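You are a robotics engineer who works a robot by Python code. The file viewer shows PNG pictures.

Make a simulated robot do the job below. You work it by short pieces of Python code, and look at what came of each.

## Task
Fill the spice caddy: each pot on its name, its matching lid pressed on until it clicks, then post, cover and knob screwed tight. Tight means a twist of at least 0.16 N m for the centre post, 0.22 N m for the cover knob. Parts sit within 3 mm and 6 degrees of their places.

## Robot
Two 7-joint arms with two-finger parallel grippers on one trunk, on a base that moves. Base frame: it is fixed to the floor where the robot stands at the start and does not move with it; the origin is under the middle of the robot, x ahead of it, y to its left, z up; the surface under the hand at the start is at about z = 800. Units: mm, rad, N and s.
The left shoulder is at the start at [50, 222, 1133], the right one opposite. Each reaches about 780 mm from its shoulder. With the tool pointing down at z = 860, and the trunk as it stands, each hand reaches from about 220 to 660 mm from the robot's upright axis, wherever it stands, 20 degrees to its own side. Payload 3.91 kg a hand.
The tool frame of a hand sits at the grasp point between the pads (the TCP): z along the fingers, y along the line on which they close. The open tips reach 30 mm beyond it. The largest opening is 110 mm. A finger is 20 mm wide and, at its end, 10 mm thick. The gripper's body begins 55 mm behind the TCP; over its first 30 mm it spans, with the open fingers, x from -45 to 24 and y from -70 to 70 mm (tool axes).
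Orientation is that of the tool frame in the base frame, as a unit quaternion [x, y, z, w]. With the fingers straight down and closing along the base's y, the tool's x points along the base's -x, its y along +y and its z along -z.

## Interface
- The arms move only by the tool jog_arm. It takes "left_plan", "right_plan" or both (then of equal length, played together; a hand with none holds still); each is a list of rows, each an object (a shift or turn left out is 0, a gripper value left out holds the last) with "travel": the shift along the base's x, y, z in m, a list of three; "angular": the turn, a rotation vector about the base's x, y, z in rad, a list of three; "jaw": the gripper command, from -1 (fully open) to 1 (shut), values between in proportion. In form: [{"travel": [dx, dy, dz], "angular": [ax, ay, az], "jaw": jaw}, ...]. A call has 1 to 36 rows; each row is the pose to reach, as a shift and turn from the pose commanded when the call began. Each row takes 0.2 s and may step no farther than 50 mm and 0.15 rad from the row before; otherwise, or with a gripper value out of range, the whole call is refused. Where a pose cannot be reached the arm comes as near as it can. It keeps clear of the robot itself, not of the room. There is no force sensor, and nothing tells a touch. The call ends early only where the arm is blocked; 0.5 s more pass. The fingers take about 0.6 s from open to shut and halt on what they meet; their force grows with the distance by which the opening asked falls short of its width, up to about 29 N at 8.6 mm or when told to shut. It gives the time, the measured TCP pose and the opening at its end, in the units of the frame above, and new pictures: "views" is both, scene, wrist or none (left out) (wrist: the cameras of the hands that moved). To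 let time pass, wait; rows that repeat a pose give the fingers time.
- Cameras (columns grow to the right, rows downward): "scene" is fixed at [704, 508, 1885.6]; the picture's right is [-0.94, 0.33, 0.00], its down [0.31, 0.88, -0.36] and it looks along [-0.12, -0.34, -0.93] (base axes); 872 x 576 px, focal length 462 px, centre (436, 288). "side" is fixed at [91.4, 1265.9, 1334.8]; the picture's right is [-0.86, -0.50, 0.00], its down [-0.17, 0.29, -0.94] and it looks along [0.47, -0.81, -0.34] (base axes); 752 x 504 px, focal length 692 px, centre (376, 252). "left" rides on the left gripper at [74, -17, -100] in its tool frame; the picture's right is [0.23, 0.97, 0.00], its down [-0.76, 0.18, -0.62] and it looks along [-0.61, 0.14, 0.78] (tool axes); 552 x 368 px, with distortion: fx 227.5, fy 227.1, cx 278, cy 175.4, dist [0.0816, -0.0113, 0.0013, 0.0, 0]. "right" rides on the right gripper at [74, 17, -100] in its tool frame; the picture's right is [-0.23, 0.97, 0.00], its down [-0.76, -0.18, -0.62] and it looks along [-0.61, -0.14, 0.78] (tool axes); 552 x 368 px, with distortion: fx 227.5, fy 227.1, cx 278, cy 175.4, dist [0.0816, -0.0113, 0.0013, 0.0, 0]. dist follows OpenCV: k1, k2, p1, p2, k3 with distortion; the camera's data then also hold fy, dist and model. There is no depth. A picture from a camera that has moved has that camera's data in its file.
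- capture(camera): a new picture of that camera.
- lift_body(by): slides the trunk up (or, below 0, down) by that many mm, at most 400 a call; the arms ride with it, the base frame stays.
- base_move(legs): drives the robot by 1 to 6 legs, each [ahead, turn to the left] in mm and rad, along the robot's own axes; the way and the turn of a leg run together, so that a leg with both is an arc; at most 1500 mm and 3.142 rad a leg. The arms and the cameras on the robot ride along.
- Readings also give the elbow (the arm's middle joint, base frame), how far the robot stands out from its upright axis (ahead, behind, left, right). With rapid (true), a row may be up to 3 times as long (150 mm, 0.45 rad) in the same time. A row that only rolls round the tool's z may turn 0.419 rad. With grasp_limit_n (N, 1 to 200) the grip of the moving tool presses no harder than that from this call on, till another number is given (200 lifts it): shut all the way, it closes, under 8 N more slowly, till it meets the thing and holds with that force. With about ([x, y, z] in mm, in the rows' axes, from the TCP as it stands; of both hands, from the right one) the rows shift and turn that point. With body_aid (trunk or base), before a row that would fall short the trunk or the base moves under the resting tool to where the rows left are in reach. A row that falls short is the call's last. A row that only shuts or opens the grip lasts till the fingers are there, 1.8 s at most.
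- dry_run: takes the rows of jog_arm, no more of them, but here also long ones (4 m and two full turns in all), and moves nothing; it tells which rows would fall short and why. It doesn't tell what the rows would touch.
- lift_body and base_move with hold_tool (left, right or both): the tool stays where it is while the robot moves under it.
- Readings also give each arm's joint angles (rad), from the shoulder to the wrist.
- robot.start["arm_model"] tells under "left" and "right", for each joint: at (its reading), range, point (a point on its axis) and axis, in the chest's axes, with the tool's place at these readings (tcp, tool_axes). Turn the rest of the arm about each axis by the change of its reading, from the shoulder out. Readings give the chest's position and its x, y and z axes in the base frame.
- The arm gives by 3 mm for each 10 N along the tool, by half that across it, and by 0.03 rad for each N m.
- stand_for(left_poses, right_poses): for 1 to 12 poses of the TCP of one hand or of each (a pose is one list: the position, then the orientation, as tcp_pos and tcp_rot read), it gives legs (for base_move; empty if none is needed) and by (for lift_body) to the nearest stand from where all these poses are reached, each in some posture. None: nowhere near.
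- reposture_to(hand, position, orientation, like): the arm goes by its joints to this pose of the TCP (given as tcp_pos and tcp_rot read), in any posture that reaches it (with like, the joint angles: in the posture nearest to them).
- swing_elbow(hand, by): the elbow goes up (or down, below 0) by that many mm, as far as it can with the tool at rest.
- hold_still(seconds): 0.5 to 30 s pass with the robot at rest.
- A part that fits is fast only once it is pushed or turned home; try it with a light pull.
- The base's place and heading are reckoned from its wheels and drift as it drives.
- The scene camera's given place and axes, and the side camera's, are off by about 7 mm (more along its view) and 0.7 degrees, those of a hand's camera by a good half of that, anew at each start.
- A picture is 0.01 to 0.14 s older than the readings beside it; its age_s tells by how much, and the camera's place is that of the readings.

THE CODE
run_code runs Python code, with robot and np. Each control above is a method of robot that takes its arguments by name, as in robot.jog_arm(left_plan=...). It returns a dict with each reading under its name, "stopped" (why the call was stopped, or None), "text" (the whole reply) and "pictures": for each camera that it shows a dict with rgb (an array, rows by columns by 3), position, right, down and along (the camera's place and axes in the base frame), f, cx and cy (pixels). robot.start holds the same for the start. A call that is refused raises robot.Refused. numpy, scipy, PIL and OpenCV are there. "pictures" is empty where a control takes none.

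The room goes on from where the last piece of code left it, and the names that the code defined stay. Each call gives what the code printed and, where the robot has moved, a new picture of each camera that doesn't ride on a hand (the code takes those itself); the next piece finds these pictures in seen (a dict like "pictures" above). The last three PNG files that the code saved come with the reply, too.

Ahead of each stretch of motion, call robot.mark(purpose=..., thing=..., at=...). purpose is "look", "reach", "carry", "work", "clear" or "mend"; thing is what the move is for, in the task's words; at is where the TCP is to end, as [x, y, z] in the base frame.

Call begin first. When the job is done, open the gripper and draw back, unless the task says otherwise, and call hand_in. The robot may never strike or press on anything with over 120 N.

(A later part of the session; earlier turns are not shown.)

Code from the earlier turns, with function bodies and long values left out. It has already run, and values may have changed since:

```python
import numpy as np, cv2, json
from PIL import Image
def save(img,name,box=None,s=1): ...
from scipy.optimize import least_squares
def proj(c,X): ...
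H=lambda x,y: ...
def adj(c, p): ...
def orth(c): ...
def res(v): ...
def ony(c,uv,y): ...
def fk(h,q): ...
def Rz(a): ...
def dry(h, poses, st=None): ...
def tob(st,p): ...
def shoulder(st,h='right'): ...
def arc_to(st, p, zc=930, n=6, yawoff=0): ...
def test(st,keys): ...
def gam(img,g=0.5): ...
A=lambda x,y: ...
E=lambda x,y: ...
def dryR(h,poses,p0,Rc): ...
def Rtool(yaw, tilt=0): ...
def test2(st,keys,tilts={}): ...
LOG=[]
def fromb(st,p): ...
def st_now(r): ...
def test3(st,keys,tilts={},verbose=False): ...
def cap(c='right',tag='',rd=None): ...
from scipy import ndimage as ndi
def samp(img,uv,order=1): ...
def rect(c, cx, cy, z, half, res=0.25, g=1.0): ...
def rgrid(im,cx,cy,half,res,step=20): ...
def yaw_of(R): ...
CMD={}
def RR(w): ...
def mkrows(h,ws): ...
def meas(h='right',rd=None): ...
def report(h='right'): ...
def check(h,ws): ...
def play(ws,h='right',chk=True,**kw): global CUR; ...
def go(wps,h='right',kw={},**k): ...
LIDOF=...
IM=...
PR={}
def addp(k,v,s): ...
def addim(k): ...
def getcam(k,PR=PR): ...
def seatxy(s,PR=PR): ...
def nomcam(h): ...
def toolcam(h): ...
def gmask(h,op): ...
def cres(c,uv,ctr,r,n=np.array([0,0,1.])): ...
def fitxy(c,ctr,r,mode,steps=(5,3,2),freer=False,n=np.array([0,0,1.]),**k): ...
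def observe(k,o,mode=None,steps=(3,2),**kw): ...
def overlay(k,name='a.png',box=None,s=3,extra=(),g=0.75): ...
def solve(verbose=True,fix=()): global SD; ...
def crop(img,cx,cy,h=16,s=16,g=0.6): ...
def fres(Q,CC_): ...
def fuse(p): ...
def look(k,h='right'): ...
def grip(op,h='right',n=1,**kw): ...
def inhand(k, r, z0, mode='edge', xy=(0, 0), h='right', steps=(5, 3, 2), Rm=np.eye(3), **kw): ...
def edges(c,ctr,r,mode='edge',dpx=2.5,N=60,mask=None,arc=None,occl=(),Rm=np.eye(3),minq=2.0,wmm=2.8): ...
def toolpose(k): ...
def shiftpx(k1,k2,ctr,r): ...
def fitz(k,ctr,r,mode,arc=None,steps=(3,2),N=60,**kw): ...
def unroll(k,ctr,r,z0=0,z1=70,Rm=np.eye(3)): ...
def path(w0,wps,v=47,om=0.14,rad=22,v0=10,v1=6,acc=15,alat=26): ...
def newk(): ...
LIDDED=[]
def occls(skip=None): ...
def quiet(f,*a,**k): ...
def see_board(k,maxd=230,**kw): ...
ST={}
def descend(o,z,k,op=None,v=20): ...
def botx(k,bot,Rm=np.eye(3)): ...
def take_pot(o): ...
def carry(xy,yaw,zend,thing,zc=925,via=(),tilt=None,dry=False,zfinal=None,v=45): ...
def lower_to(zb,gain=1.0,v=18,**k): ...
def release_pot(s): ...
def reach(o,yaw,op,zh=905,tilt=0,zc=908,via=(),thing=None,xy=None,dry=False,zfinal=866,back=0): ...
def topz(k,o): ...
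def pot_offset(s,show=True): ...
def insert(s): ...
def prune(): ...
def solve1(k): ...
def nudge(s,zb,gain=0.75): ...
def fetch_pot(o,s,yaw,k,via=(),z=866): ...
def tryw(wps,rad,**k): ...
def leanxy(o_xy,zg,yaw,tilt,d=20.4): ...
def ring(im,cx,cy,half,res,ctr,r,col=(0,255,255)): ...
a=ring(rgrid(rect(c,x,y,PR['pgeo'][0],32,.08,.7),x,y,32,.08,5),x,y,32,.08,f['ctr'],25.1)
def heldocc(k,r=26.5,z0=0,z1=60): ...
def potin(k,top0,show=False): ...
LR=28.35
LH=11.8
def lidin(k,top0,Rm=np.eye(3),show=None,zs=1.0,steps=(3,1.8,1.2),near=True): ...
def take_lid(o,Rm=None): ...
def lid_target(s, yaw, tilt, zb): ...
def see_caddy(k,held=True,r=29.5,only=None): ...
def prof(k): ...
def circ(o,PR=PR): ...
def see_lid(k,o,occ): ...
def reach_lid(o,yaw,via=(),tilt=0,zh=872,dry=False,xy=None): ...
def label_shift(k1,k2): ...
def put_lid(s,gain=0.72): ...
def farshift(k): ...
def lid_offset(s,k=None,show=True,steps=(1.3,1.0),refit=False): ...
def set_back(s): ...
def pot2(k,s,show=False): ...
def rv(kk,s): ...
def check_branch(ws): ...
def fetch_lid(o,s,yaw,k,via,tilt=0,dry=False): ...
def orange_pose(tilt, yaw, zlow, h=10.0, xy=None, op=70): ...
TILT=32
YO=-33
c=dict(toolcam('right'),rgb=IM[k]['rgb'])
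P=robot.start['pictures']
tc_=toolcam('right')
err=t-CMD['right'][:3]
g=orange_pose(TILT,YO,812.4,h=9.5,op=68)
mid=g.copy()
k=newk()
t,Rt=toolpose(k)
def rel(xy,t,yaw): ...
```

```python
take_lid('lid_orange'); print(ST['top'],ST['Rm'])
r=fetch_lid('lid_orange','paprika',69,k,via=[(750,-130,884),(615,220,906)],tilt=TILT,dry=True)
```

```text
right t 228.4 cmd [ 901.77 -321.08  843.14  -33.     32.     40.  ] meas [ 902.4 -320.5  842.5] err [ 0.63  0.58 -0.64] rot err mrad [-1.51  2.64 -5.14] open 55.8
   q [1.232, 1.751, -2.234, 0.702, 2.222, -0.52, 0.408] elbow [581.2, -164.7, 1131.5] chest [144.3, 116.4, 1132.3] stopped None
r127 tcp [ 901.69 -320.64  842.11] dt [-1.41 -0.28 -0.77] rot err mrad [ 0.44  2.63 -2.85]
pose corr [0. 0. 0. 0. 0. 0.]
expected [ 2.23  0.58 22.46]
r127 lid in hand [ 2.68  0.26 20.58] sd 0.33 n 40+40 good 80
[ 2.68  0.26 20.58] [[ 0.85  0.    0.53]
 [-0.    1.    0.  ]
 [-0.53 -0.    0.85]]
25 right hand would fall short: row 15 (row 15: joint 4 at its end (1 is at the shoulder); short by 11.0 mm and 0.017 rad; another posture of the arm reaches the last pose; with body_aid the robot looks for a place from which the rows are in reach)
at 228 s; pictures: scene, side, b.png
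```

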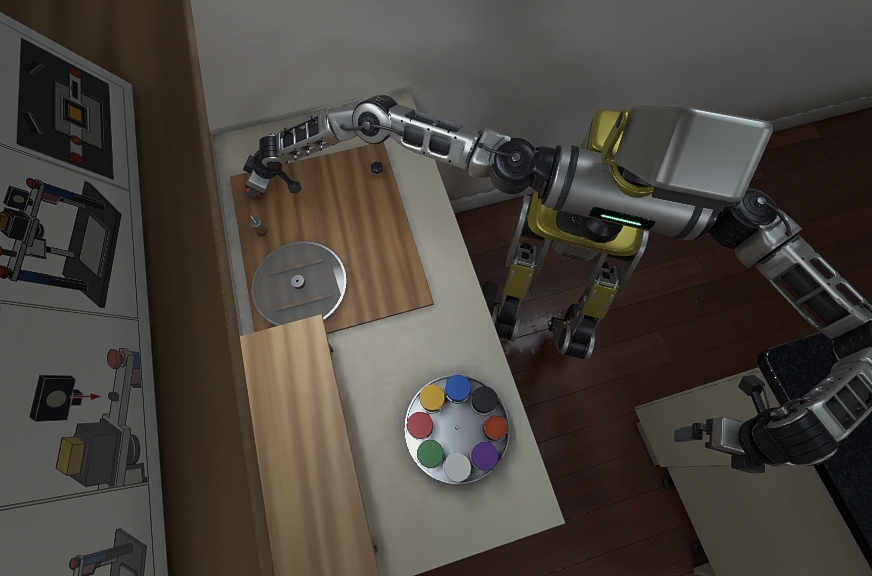

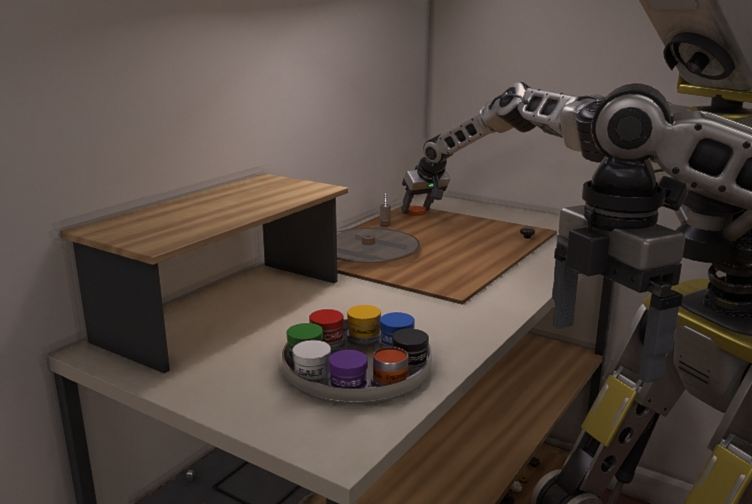

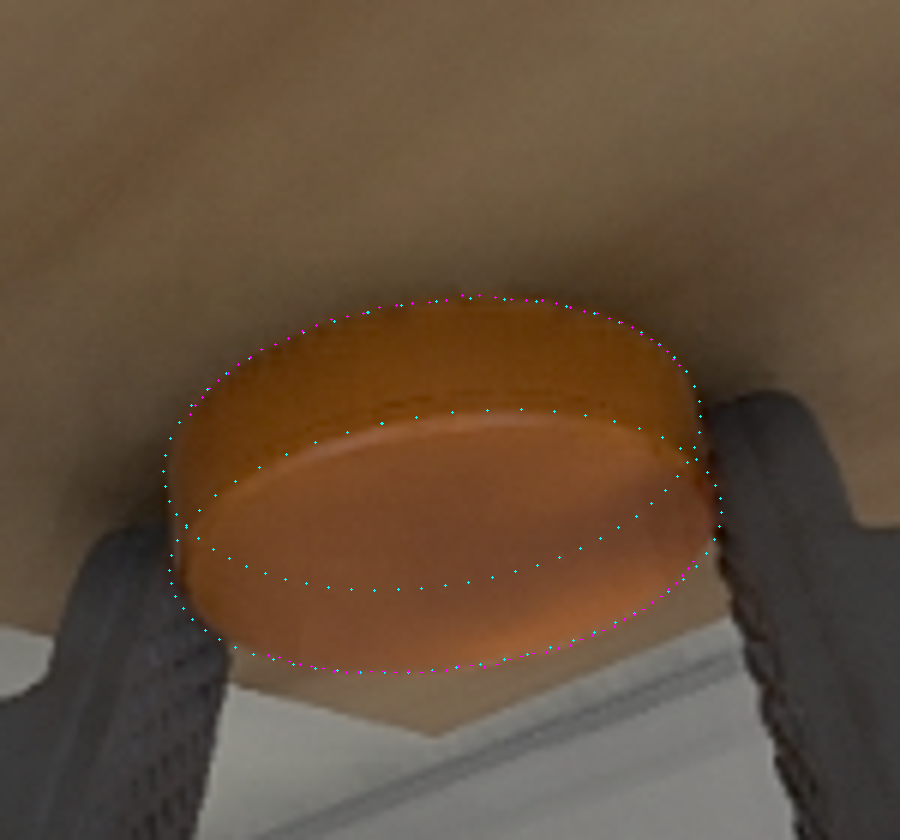

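```python
top=lidin(ST['k0'],np.array([2.3,0.1,21.8]),ST['Rm'],None,zs=8.0); ST['top']=top
def lid_route(s,yaw,tilt,via,zb=872):
    we=lid_target(s,yaw,tilt,zb); w=CMD['right']
    V=[np.array(q,float) for q in via]+[we[:3]]; L=[w[:2]]+[q[:2] for q in V]; f=np.cumsum([np.linalg.norm(L[i+1]-L[i]) for i in range(len(L)-1)]); f/=f[-1]
    wps=[[w[0]-3,w[1]+2,868,*w[3:]]]+[[*q,w[3]+(yaw-w[3])*g,w[4],40] for q,g in zip(V,f)]
    return path(w,wps,rad=[12]+[130]*len(via)+[20],acc=12,v1=4,v=45),we
for V in ([(770,-110,884),(720,190,906)],[(780,-100,884),(735,200,906)]):
    ws,we=lid_route('paprika',69,TILT,V); tx=check_branch(ws); print(V,len(ws),tx)
    if tx=='every row is in reach': break
if tx=='every row is in reach':
    robot.mark(purpose='carry',thing='orange lid (paprika)',at=[float(we[0]),float(we[1]),875.])
    play(ws); k=newk(); look(k); see_caddy(k)
    print('free fit'); lidin(k,ST['top'],ST['Rm'],'c.png',steps=(1.3,1.0),zs=0.3)
    overlay(k,'a.png',(100,0,460,230),3,extra=[circ('in_paprika')[:2]])
```

```text
r127 lid in hand [ 2.67  0.25 20.62] sd 0.33 n 41+40 good 81
[(770, -110, 884), (720, 190, 906)] 25 every row is in reach
right t 234.6 cmd [528. 465. 902.  69.  32.  40.] meas [527.3 464.4 901.8] err [-0.7 -0.6 -0.2] rot err mrad [-0.41  0.63 -1.61] open 55.8
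   q [1.096, 0.682, -1.232, 1.913, 0.794, -1.37, 0.927] elbow [624.8, 117.7, 1028.0] chest [144.3, 117.2, 1133.8] stopped None
r128 tcp [526.89 464.88 901.17] dt [-0.82  0.97 -1.27] rot err mrad [-3.01 -0.78 -0.49]
r128 on_turmeric d [ 1.5  -0.27] r 28.35 sd 0.16 n 12/12 DROPPED
r128 on_chilli d [1.26 0.01] r 28.33 sd 0.14 n 34/34 
r128 on_cardamom d [2.01 1.06] r 27.83 sd 0.14 n 40/40 DROPPED
r128 in_paprika d [-0.02 -0.07] r 24.24 sd 0.20 n 28/30 
r128 on_pepper d [0.61 0.28] r 28.19 sd 0.14 n 40/40 
r128 on_cumin d [ 0.99 -0.19] r 28.35 sd 0.27 n 18/18 
pose corr [ 0.07 -0.29  0.18  0.    0.01  0.02]
free fit
r128 lid in hand [ 2.91  0.08 20.44] sd 0.28 n 36+40 good 76
at 235 s; pictures: scene, side, c.png, a.png
```

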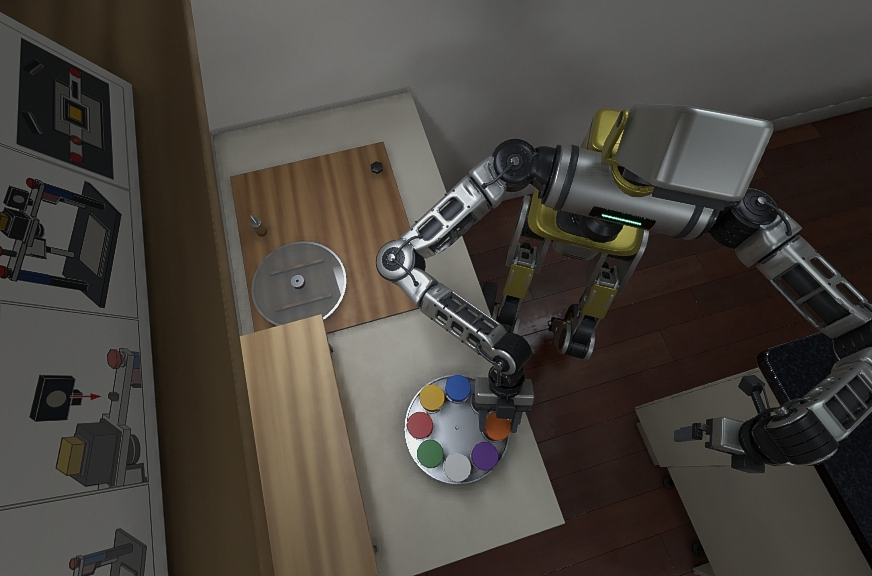

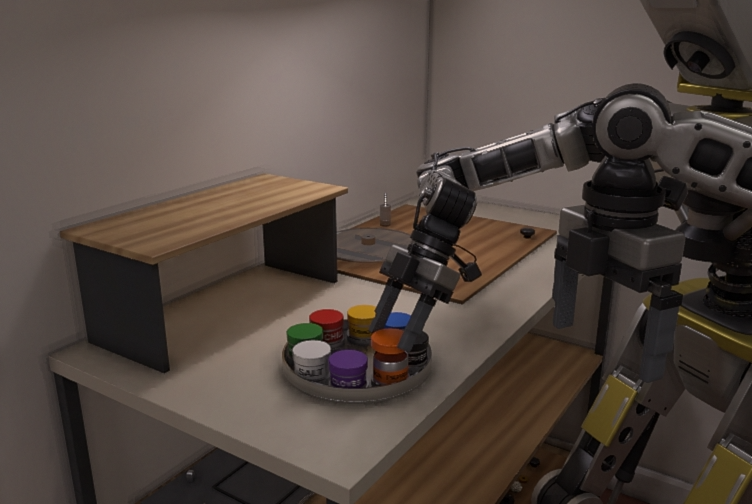

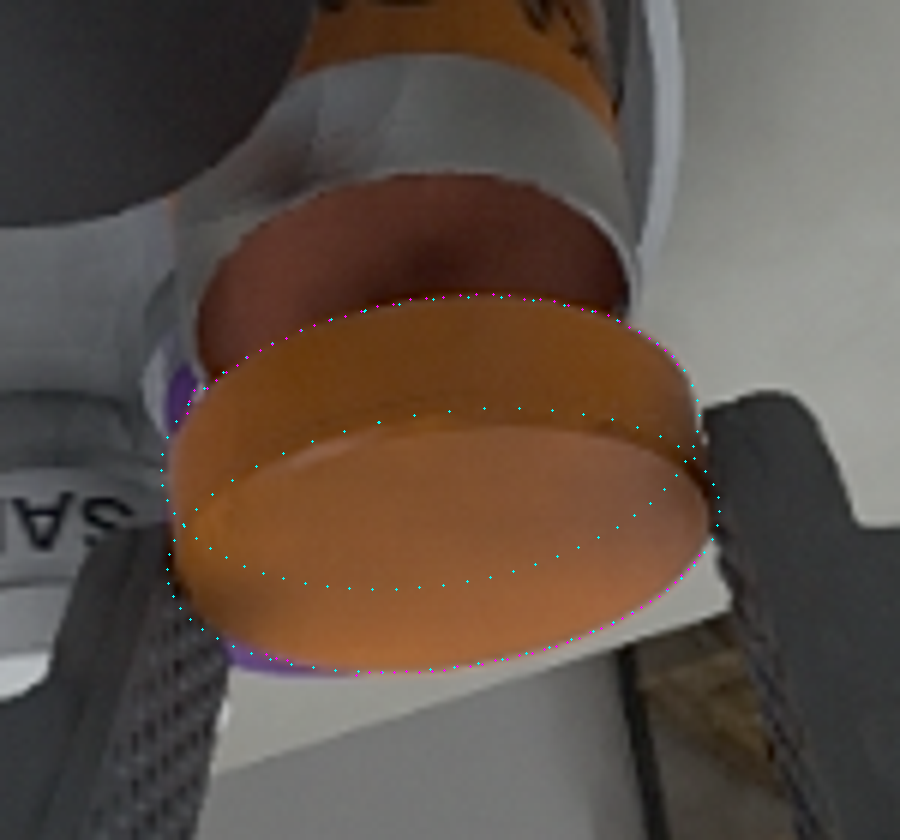

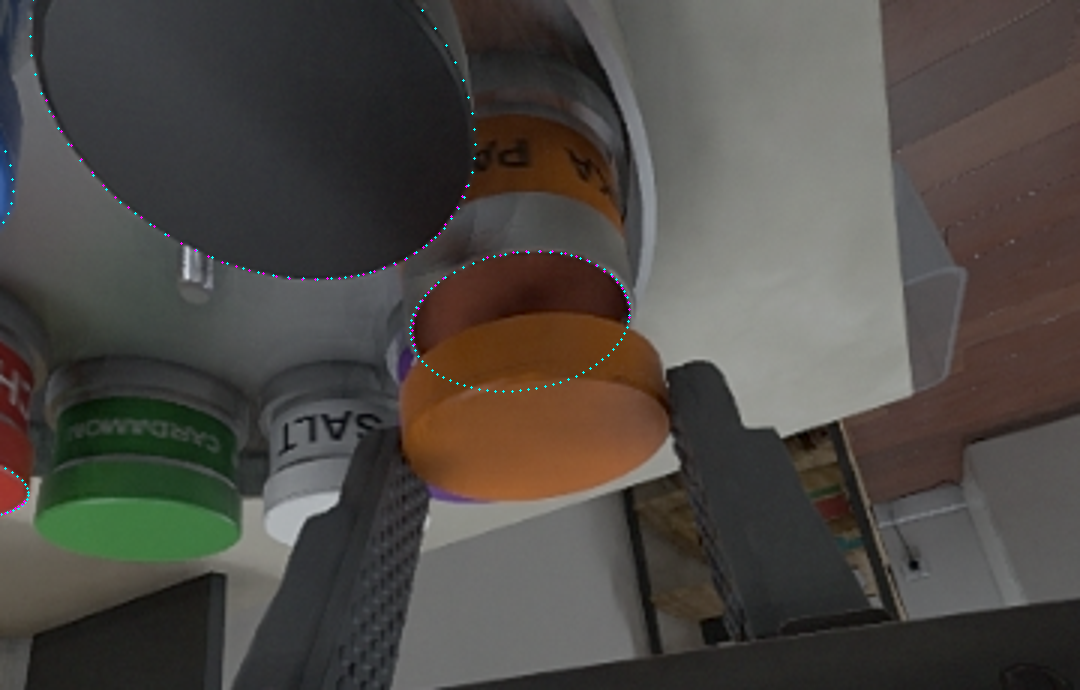

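```python
def hullfit(k,top0,Rm,r=LR,show=None,freeh=True,h0=12.2,ch=0.5):
    c=dict(toolcam('right'),rgb=IM[k]['rgb']); m=gmask('right',IM[k]['op']); n=Rm[:,2]; a=np.linspace(0,2*np.pi,240,endpoint=False)
    C=np.c_[np.cos(a),np.sin(a),0*a]@Rm.T
    def hull(v):
        pts=np.vstack([proj(c,v[:3]+n*ch+r*C),proj(c,v[:3]+n*v[3]+r*C)]); from scipy.spatial import ConvexHull
        return ConvexHull(pts)
    def dist(v,u):
        H_=hull(v); return (u@H_.equations[:,:2].T+H_.equations[:,2]).max(1)
    v=np.r_[top0,h0]
    for dpx in (2.0,1.3):
        H_=hull(v); V=H_.points[H_.vertices]; V=np.vstack([V,V[:1]]); s=np.r_[0,np.cumsum(np.linalg.norm(np.diff(V,axis=0),axis=1))]; q=np.linspace(0,s[-1],130,endpoint=False)
        at=lambda q:np.c_[np.interp(q%s[-1],s,V[:,0]),np.interp(q%s[-1],s,V[:,1])]
        u=at(q); tg=at(q+.5)-at(q-.5); tg/=np.linalg.norm(tg,axis=1,keepdims=True); nr=np.c_[tg[:,1],-tg[:,0]]
        ss=np.arange(-6,6.01,.1); pf=np.mean([samp(c['rgb'],u[:,None]+nr[:,None]*ss[None,:,None]+tg[:,None]*w_) for w_ in(-1,0,1)],0)
        sc=np.linalg.norm(ndi.gaussian_filter1d(pf,5,axis=1,order=1),axis=2)*10; win=abs(ss)<=dpx; j=sc[:,win].argmax(1); ok=(j>0)&(j<win.sum()-1)&(sc[:,win].max(1)>4)
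        U=(u+nr*ss[win][j][:,None])[ok]
        sol=least_squares(lambda v:np.r_[dist(v,U),(v[3]-h0)*(0.05 if freeh else 30)],v,loss='cauchy',f_scale=.4); v=sol.x
    e=sol.fun[:-1]; print(k,'hull fit',v,'sd %.2f n %d'%(np.sqrt(np.mean(e[abs(e)<1]**2)),len(e)),'ahead %.2f down %.2f'%(-v[:3]@Rm[:,0],v[:3]@n))
    if show:
        im=np.array(Image.fromarray(gam(c['rgb'],.7)).crop((205,55,355,195)).resize((900,840),Image.BICUBIC)); H_=hull(v)
        for u in (H_.points[H_.vertices][::3]-[205,55])*6-.5: cv2.circle(im,(int(round(u[0])),int(round(u[1]))),1,(0,255,255),-1)
        for u in (U-[205,55])*6-.5: cv2.circle(im,(int(round(u[0])),int(round(u[1]))),1,(255,0,255),-1)
        save(im,show)
    return v
for kk in ('r126','r127','r128'): v=hullfit(kk,np.array([2.3,0.1 if kk!='r126' else 0.9,21.5]),ST['Rm'],show='c.png' if kk=='r128' else None)
def sidezoom(xyz,hw=34,hh=34,s=14,name='a.png',g=.7,circles=(),cam='side0'):
    p=cap('side'); cs=getcam(cam); u=proj(cs,xyz)[0].astype(int); box=(u[0]-hw,u[1]-hh,u[0]+hw,u[1]+hh)
    im=np.array(Image.fromarray(gam(p['rgb'],g)).crop(box).resize((2*hw*s,2*hh*s),Image.BICUBIC)); a=np.linspace(0,6.283,48)
    for ctr,r in circles:
        for q in (proj(cs,np.array(ctr)+np.c_[r*np.cos(a),r*np.sin(a),0*a])-box[:2])*s-.5: cv2.circle(im,(int(round(q[0])),int(round(q[1]))),1,(0,255,255),-1)
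    if name: save(im,name)
    return im
t,Rt=toolpose(k); T=t+Rt@v[:3]; print('lid top',T,'pot',PR['in_paprika'])
_=sidezoom(np.r_[PR['in_paprika'],850],circles=[(T,LR),(T-[0,0,v[3]],LR),(np.r_[PR['in_paprika'],851],25.6)])
```

```text
r126 hull fit [ 0.7   0.97 23.33 12.96] sd 0.25 n 125 ahead 11.72 down 20.18
r127 hull fit [ 1.24  0.02 22.46 12.76] sd 0.30 n 125 ahead 10.81 down 19.73
r128 hull fit [ 1.22 -0.02 22.74 12.84] sd 0.28 n 117 ahead 10.97 down 19.96
lid top [530.8  475.22 880.88] pot [530.95 474.66]
at 235 s; pictures: c.png, a.png
```

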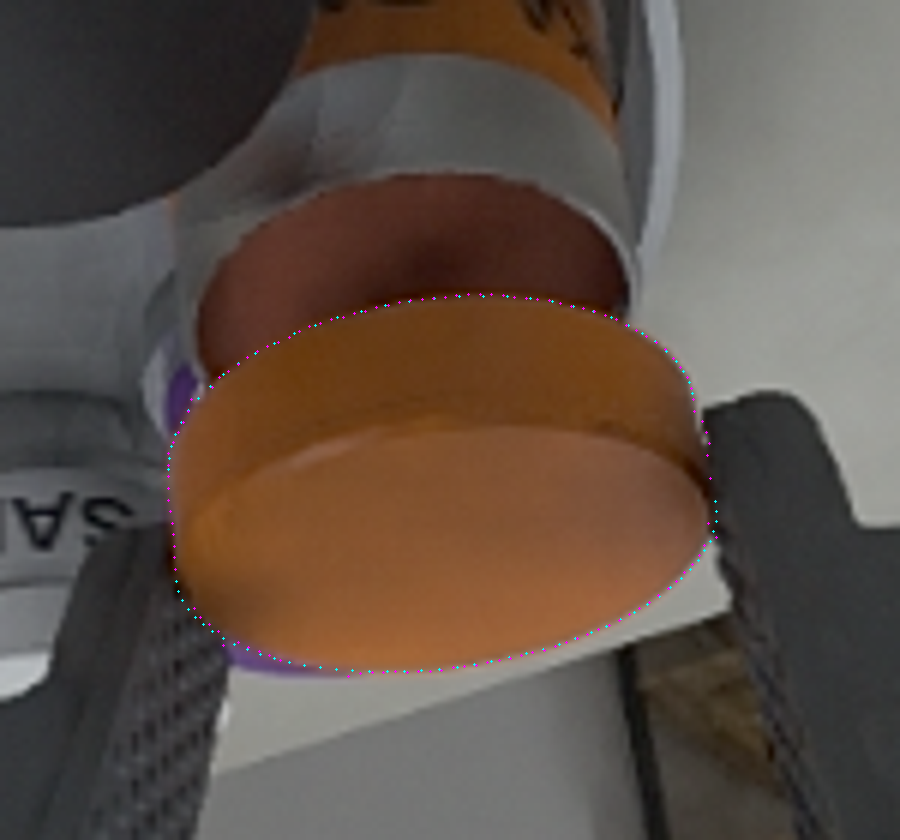

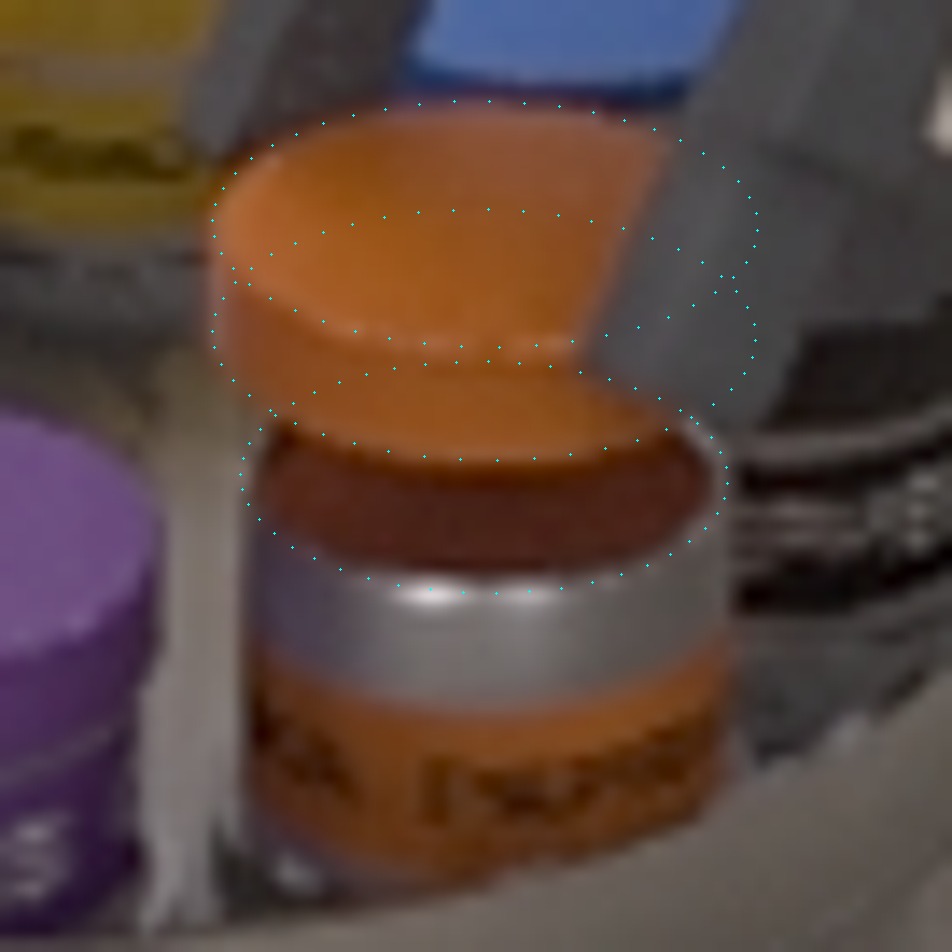

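```python
ST['top']=np.array([1.25,0.0,22.65])
lid_offset('paprika',k=k,show=False)
lower_to(855.8,gain=0.55); lid_offset('paprika',show=False); k=ST['k']; v=hullfit(k,ST['top'],ST['Rm'],show='c.png',h0=12.8)
t,Rt=toolpose(k); T=t+Rt@ST['top']
_=sidezoom(np.r_[PR['in_paprika'],850],circles=[(T,LR),(T-[0,0,12.8],LR),(np.r_[PR['in_paprika'],851],25.6)])
```

```text
r128 lid in hand [ 2.84  0.14 20.59] sd 0.27 n 38+39 good 77
lid lower edge at [530.75 475.16 869.14] top z 880.94 d [ 0.2 -0.5] lean mrad [ 0.28 -0.17] far edge moved px -0.00 n 52 
right t 235.4 cmd [528.11 464.72 888.66  69.    32.    40.  ] meas [527.1 465.8 887.5] err [-1.01  1.08 -1.16] rot err mrad [-0.41  0.63 -1.61] open 55.8
   q [1.07, 0.684, -1.244, 1.902, 0.768, -1.342, 0.929] elbow [624.4, 113.9, 1022.9] chest [144.3, 117.1, 1133.8] stopped None
r129 tcp [526.69 465.21 888.  ] dt [-0.82 -1.19  1.01] rot err mrad [-1.97 -0.25  1.19]
r129 on_chilli d [0.21 0.57] r 28.35 sd 0.15 n 32/32 
r129 on_cardamom d [2.42 4.08] r 28.36 sd 0.42 n 30/33 DROPPED
r129 on_cloves d [0.31 2.05] r 28.34 sd 0.11 n 28/28 
r129 on_pepper d [-0.31  0.87] r 28.28 sd 0.17 n 39/39 
r129 on_cumin d [0.19 0.42] r 28.36 sd 0.22 n 17/17 
pose corr [-0.81 -0.19  0.1   0.03 -0.01 -0.02]
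r129 lid in hand [ 2.71  0.21 20.67] sd 0.29 n 42+35 good 77
lid lower edge at [531.29 474.95 855.93] top z 867.73 d [-0.33 -0.3 ] lean mrad [0.23 0.04] far edge moved px -0.00 n 58 
r129 hull fit [ 1.02 -0.03 22.89 13.01] sd 0.31 n 119 ahead 11.22 down 19.98
at 235 s; pictures: scene, side, c.png, a.png
```

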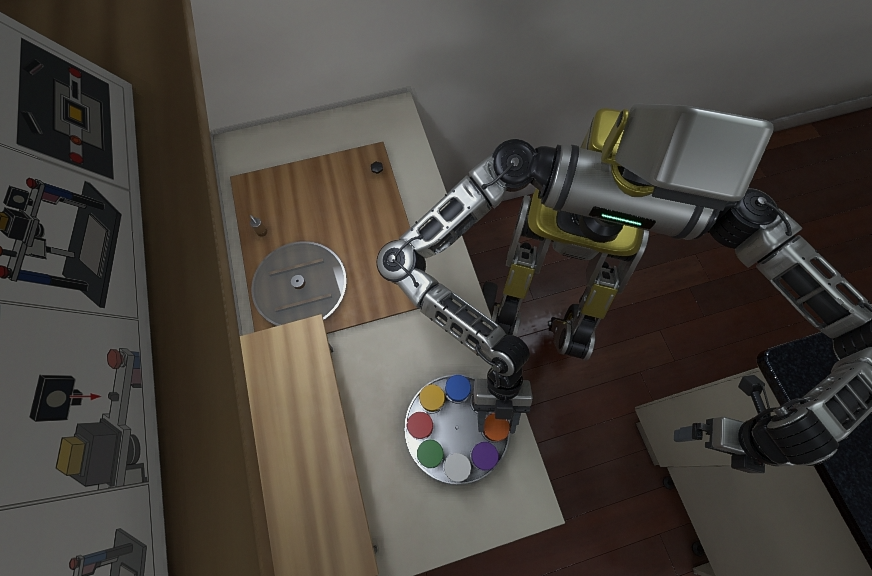

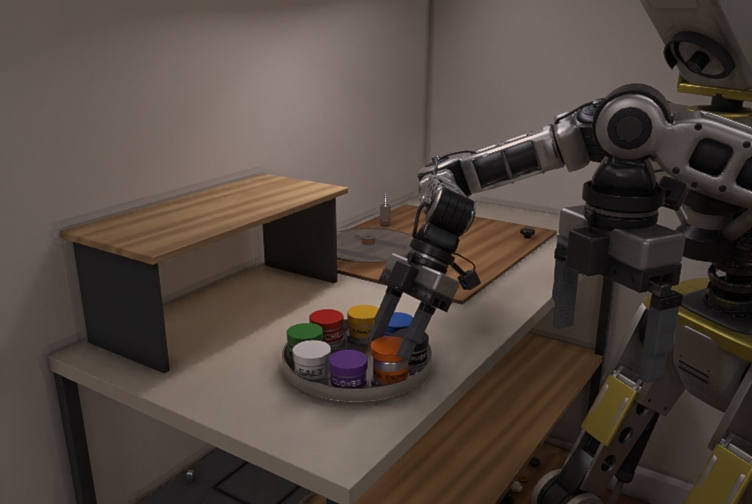

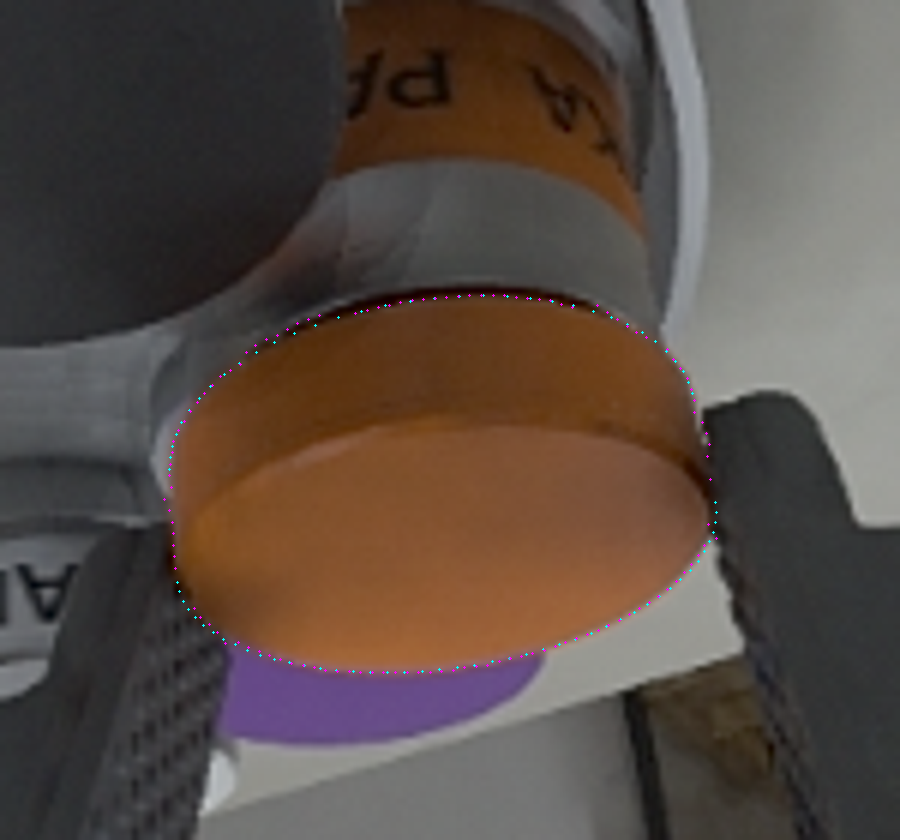

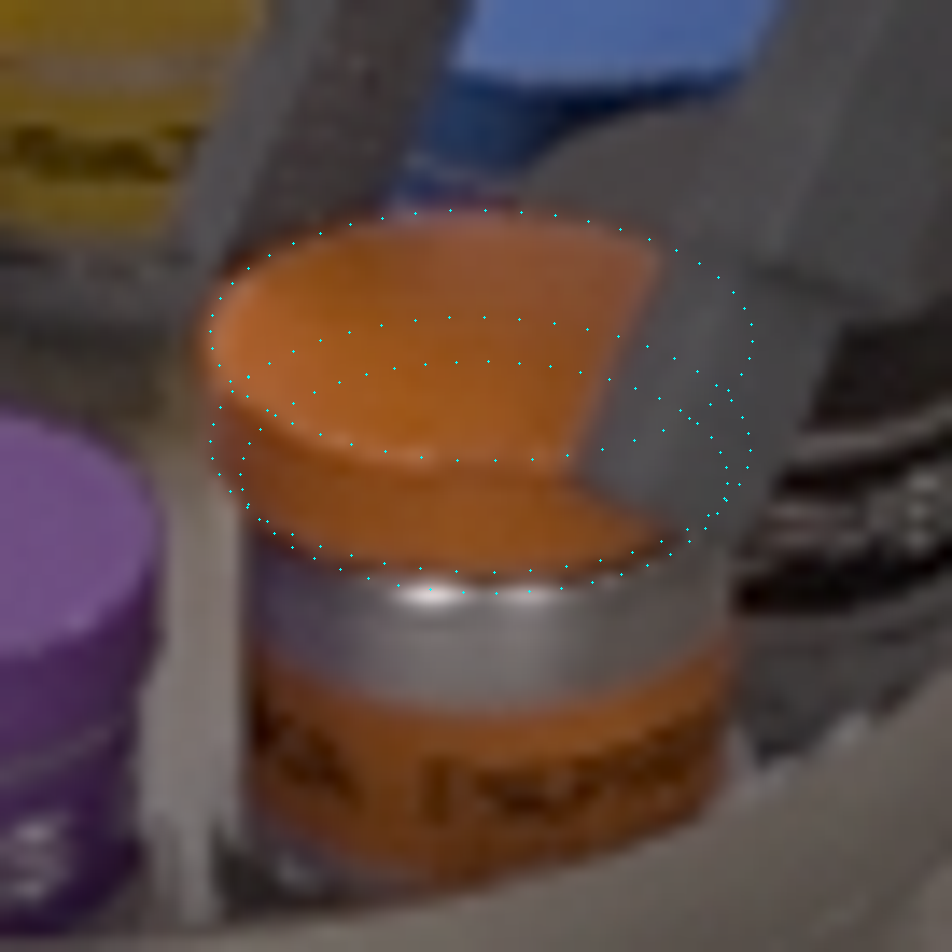

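```python
def put_lid_lean(s,d,gain=0.8):
    w=CMD['right'].copy(); w[:2]+=gain*np.array(d); z0=w[2]; gap=ST['B'][2]-1-PR['igeo'][0]; home=ST['B'][2]+LH-854.0; tot=home+1.0
    a=np.radians(w[3]); fw=np.array([np.cos(a),np.sin(a)])
    robot.mark(purpose='work',thing=LIDOF[s]+' lid ('+s+')',at=[float(w[0]),float(w[1]),float(z0-tot)])
    at=lambda e:np.r_[w[:2]+0.25*max(0,e-home)*fw,z0-e,w[3:]]
    play([at(max(0,gap-2)),at(gap+1),at((gap+1+tot)/2),at(tot)]); lid_offset(s,steps=(2,1.2),show=False); hullfit(ST['k'],ST['top'],ST['Rm'],show='c.png',h0=12.8)
    if ST['B'][2]+LH>857: print('NOT DOWN'); return False
    play([at(tot+2.5),at(tot+5),at(tot+7),at(tot+7)],chk=False); lid_offset(s,steps=(2,1.2),show=False); kp=ST['k']; s1=cap('side'); zp=ST['B'][2]; hullfit(kp,ST['top'],ST['Rm'],h0=12.8)
    play([at(tot+2.5),at(tot-1.5),at(tot-4),at(tot-5.4)],chk=False); lid_offset(s,steps=(2,1.2),show=False); s2=cap('side'); hullfit(ST['k'],ST['top'],ST['Rm'],h0=12.8)
    sh=label_shift(kp,ST['k']); rise=ST['B'][2]-zp; print('lid rose %.1f mm; label shift in the hand view (corr, dx, dy px)'%rise,sh)
    u=proj(getcam('side0'),np.r_[PR['in_'+s],840])[0].astype(int)
    A_=np.hstack([gam(IM[q]['rgb'][45:135,230:330],.6) for q in(kp,ST['k'])]); B_=np.hstack([gam(q['rgb'][u[1]-22:u[1]+23,u[0]-25:u[0]+25],.7) for q in(s1,s2)])
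    save(np.vstack([np.array(Image.fromarray(A_).resize((1200,540),Image.BICUBIC)),np.array(Image.fromarray(B_).resize((1200,540),Image.BICUBIC))]),'a.png')
    return rise>2 and abs(sh[2])<0.5 and sh[0]>0.6
ok=put_lid_lean('paprika',(-0.47,-0.67),gain=0.7); print(ok)
```

```text
right t 236.6 cmd [527.87 464.49 873.92  69.    32.    40.  ] meas [527.2 463.6 875.8] err [-0.67 -0.89  1.88] rot err mrad [-1.99 -0.46 -2.07] open 55.8
   q [1.045, 0.679, -1.255, 1.888, 0.737, -1.318, 0.932] elbow [619.7, 110.7, 1018.7] chest [144.2, 117.0, 1133.9] stopped None
r130 tcp [526.84 464.29 875.24] dt [-0.71  1.38 -1.13] rot err mrad [-1.55 -0.66  0.32]
r130 on_chilli d [ 1.91 -0.8 ] r 28.35 sd 0.15 n 30/30 
r130 on_cardamom d [2.8  1.95] r 28.34 sd 0.31 n 23/28 
r130 on_cloves d [1.63 0.96] r 28.34 sd 0.17 n 31/31 
r130 on_pepper d [1.25 0.15] r 28.29 sd 0.29 n 40/40 
r130 on_cumin d [ 2.09 -0.47] r 28.35 sd 0.24 n 16/16 
pose corr [ 0.65 -0.44  0.14  0.    0.01 -0.01]
r130 lid in hand [ 2.88 -0.13 20.36] sd 0.24 n 41+21 good 61
lid lower edge at [530.15 474.86 843.17] top z 854.97 d [ 0.8 -0.2] lean mrad [0.64 1.06] far edge moved px -0.00 n 58 
r130 hull fit [ 1.08  0.02 22.82 12.83] sd 0.34 n 102 ahead 11.13 down 19.95
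right t 237.5 cmd [528.5  466.12 866.92  69.    32.    40.  ] meas [528.2 465.  874.7] err [-0.3  -1.12  7.78] rot err mrad [ 6.8  -2.09 -2.14] open 55.8
   q [1.04, 0.679, -1.255, 1.883, 0.728, -1.309, 0.93] elbow [619.0, 112.7, 1017.0] chest [143.9, 114.9, 1133.6] stopped None
r131 tcp [527.02 465.24 874.36] dt [-2.36  0.48 -0.68] rot err mrad [ 7.14 -3.41  1.99]
r131 on_chilli d [ 0.98 -0.7 ] r 28.35 sd 0.13 n 29/29 
r131 on_cardamom d [3.26 2.07] r 28.34 sd 0.46 n 27/30 DROPPED
r131 on_cloves d [1.67 1.64] r 28.34 sd 0.16 n 31/31 
r131 on_pepper d [0.75 0.23] r 28.34 sd 0.26 n 39/40 
r131 on_cumin d [ 1.6  -0.39] r 28.35 sd 0.19 n 15/15 DROPPED
pose corr [ 0.3  -0.29  0.1   0.02  0.02 -0.06]
r131 lid in hand [ 2.25 -0.14 21.49] sd 0.21 n 41+23 good 64
lid lower edge at [530.7  475.88 842.47] top z 854.27 d [ 0.25 -1.23] lean mrad [3.79 9.12] far edge moved px -0.20 n 58 
r131 hull fit [ 0.94 -0.11 23.28 14.16] sd 0.32 n 100 ahead 11.49 down 20.27
right t 238.6 cmd [527.78 464.25 879.32  69.    32.    40.  ] meas [527.  464.4 879.4] err [-0.78  0.15  0.08] rot err mrad [-0.09  0.17 -0.52] open 55.8
   q [1.051, 0.681, -1.246, 1.894, 0.747, -1.33, 0.929] elbow [619.2, 113.3, 1016.1] chest [144.5, 117.0, 1133.1] stopped None
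r132 tcp [527.04 465.09 879.07] dt [ 0.09  1.38 -0.65] rot err mrad [-2.52 -0.21  1.12]
r132 on_chilli d [6.52 1.62] r 28.35 sd 0.21 n 31/31 
r132 on_cardamom d [9.15 5.09] r 28.33 sd 0.46 n 32/32 DROPPED
r132 on_cloves d [3.88 5.41] r 28.35 sd 0.13 n 31/31 
r132 on_pepper d [2.31 1.79] r 28.34 sd 0.38 n 20/20 
pose corr [ 0.02 -1.19  0.04  0.1   0.02  0.02]
r132 lid in hand [ 2.34  0.03 21.32] sd 0.25 n 42+29 good 70
lid lower edge at [530.48 474.97 846.04] top z 857.84 d [ 0.47 -0.31] lean mrad [-1.21 -1.03] far edge moved px -0.20 n 58 
r132 hull fit [ 0.92 -0.14 23.26 14.31] sd 0.30 n 104 ahead 11.50 down 20.24
lid rose 3.6 mm; label shift in the hand view (corr, dx, dy px) [ 0.84  0.   -0.1 ]
True
at 239 s; pictures: scene, side, c.png, a.png
```

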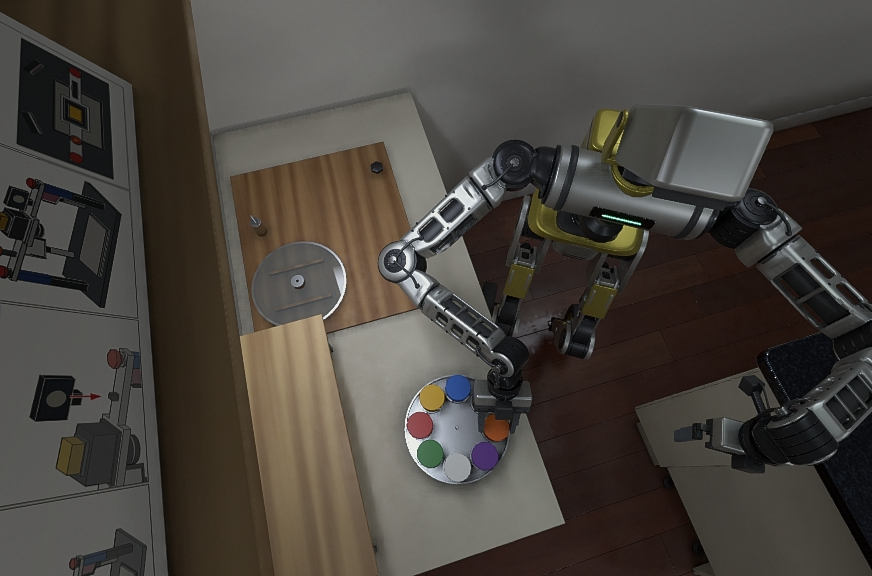

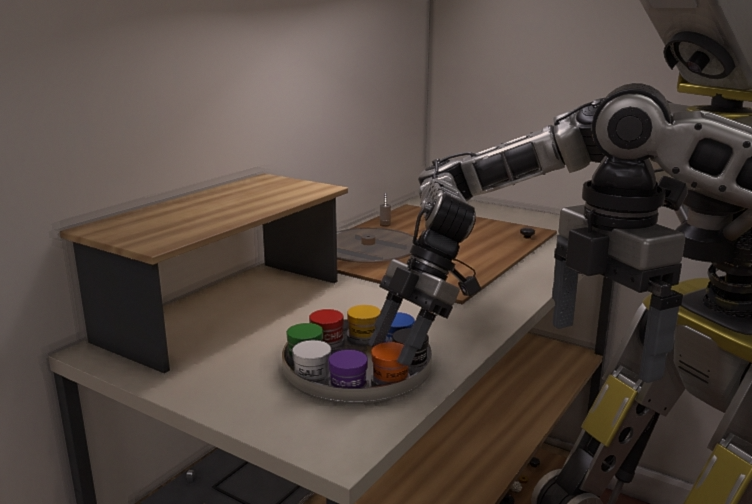

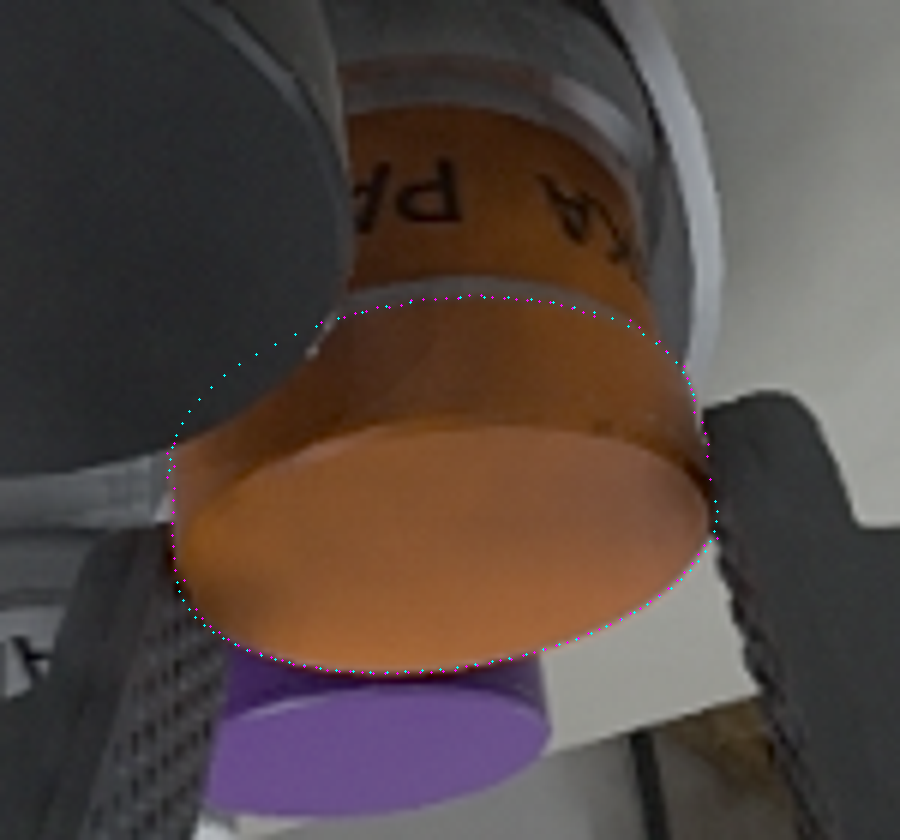

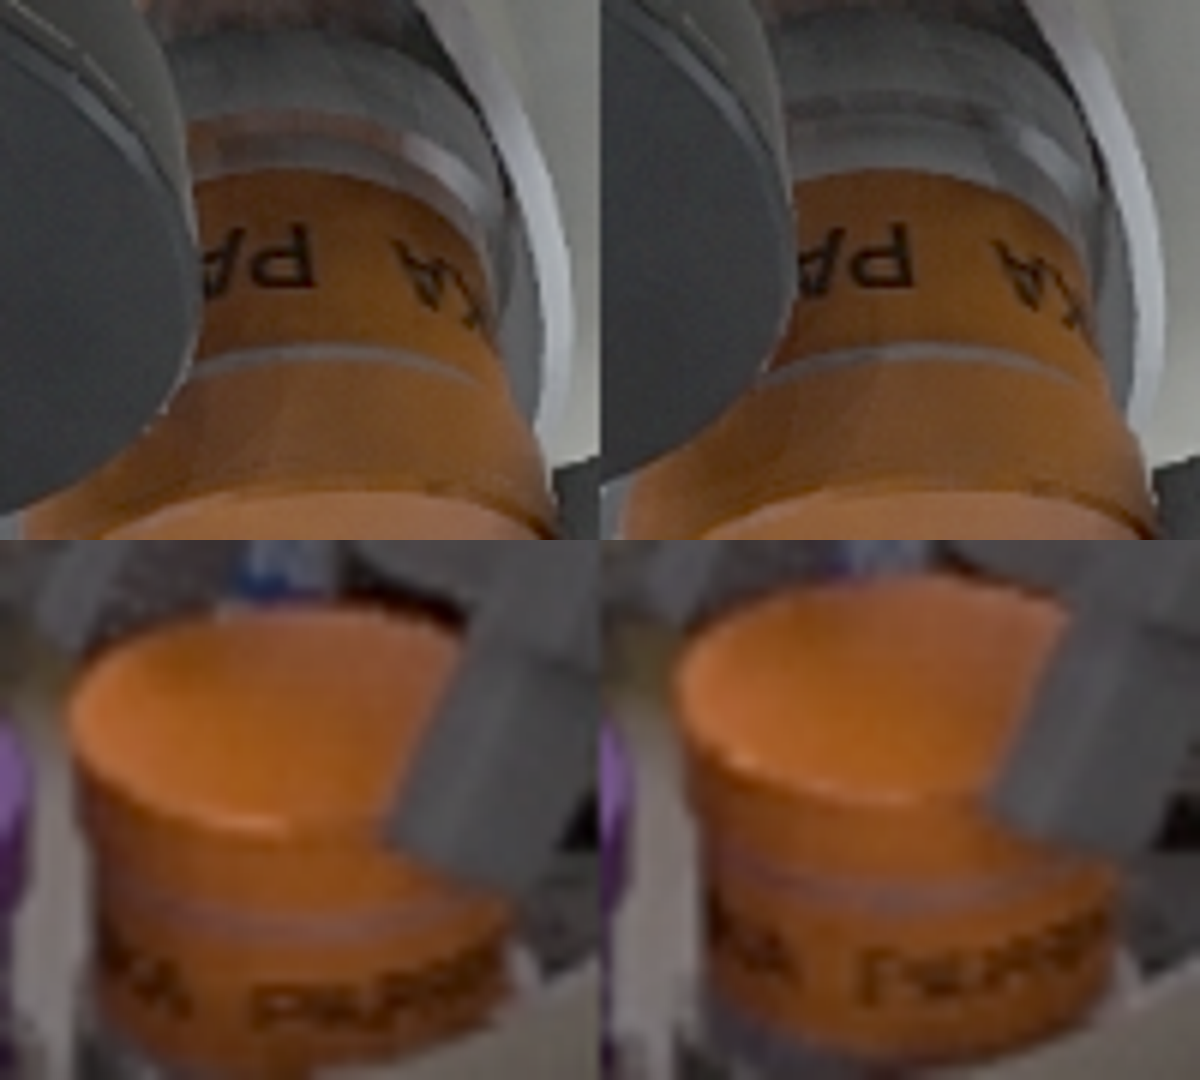

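```python
def chk_side():
    S_=[p for p in LOG if p['cam']=='side'][-4:]
    box=(270,295,445,410); ims=[np.array(Image.fromarray(gam(p['rgb'],.7)).crop(box).resize((700,460),Image.BICUBIC)) for p in S_[-2:]]
    d=np.clip(128+3*(ims[1].astype(int)-ims[0].astype(int)),0,255).astype(np.uint8)
    save(np.vstack([np.hstack(ims),np.hstack([d,d*0])]),'a.png')
    g=lambda p,b:cv2.cvtColor(p['rgb'],cv2.COLOR_RGB2GRAY).astype(np.float32)[b[1]:b[3],b[0]:b[2]]
    for nm,b in dict(left=(275,318,362,400),front=(300,385,420,404),back=(305,300,372,345)).items():
        for p in S_[:-1]:
            W=np.eye(2,3,dtype=np.float32); cc,W=cv2.findTransformECC(g(p,b),g(S_[-1],b),W,cv2.MOTION_TRANSLATION,(3,100,1e-5),None,1); print(nm,p['read']['time'],'->',S_[-1]['read']['time'],W[:,2],round(cc,3))
chk_side()
overlay('r132','b.png',(0,0,552,240),2,extra=[circ('on_'+s)[:2] for s in LIDDED]);
```

```text
left 234.6 -> 238.6 [0.02 0.  ] 0.999
left 235.4 -> 238.6 [0.02 0.  ] 0.999
left 237.5 -> 238.6 [ 0.01 -0.01] 0.999
front 234.6 -> 238.6 [-0.09 -0.04] 0.983
front 235.4 -> 238.6 [-0.1  -0.06] 0.991
front 237.5 -> 238.6 [-0.06 -0.02] 0.993
back 234.6 -> 238.6 [-0.02 -0.  ] 0.999
back 235.4 -> 238.6 [-0.01  0.02] 0.999
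back 237.5 -> 238.6 [ 0.   -0.01] 0.999
at 239 s; pictures: a.png, b.png
```

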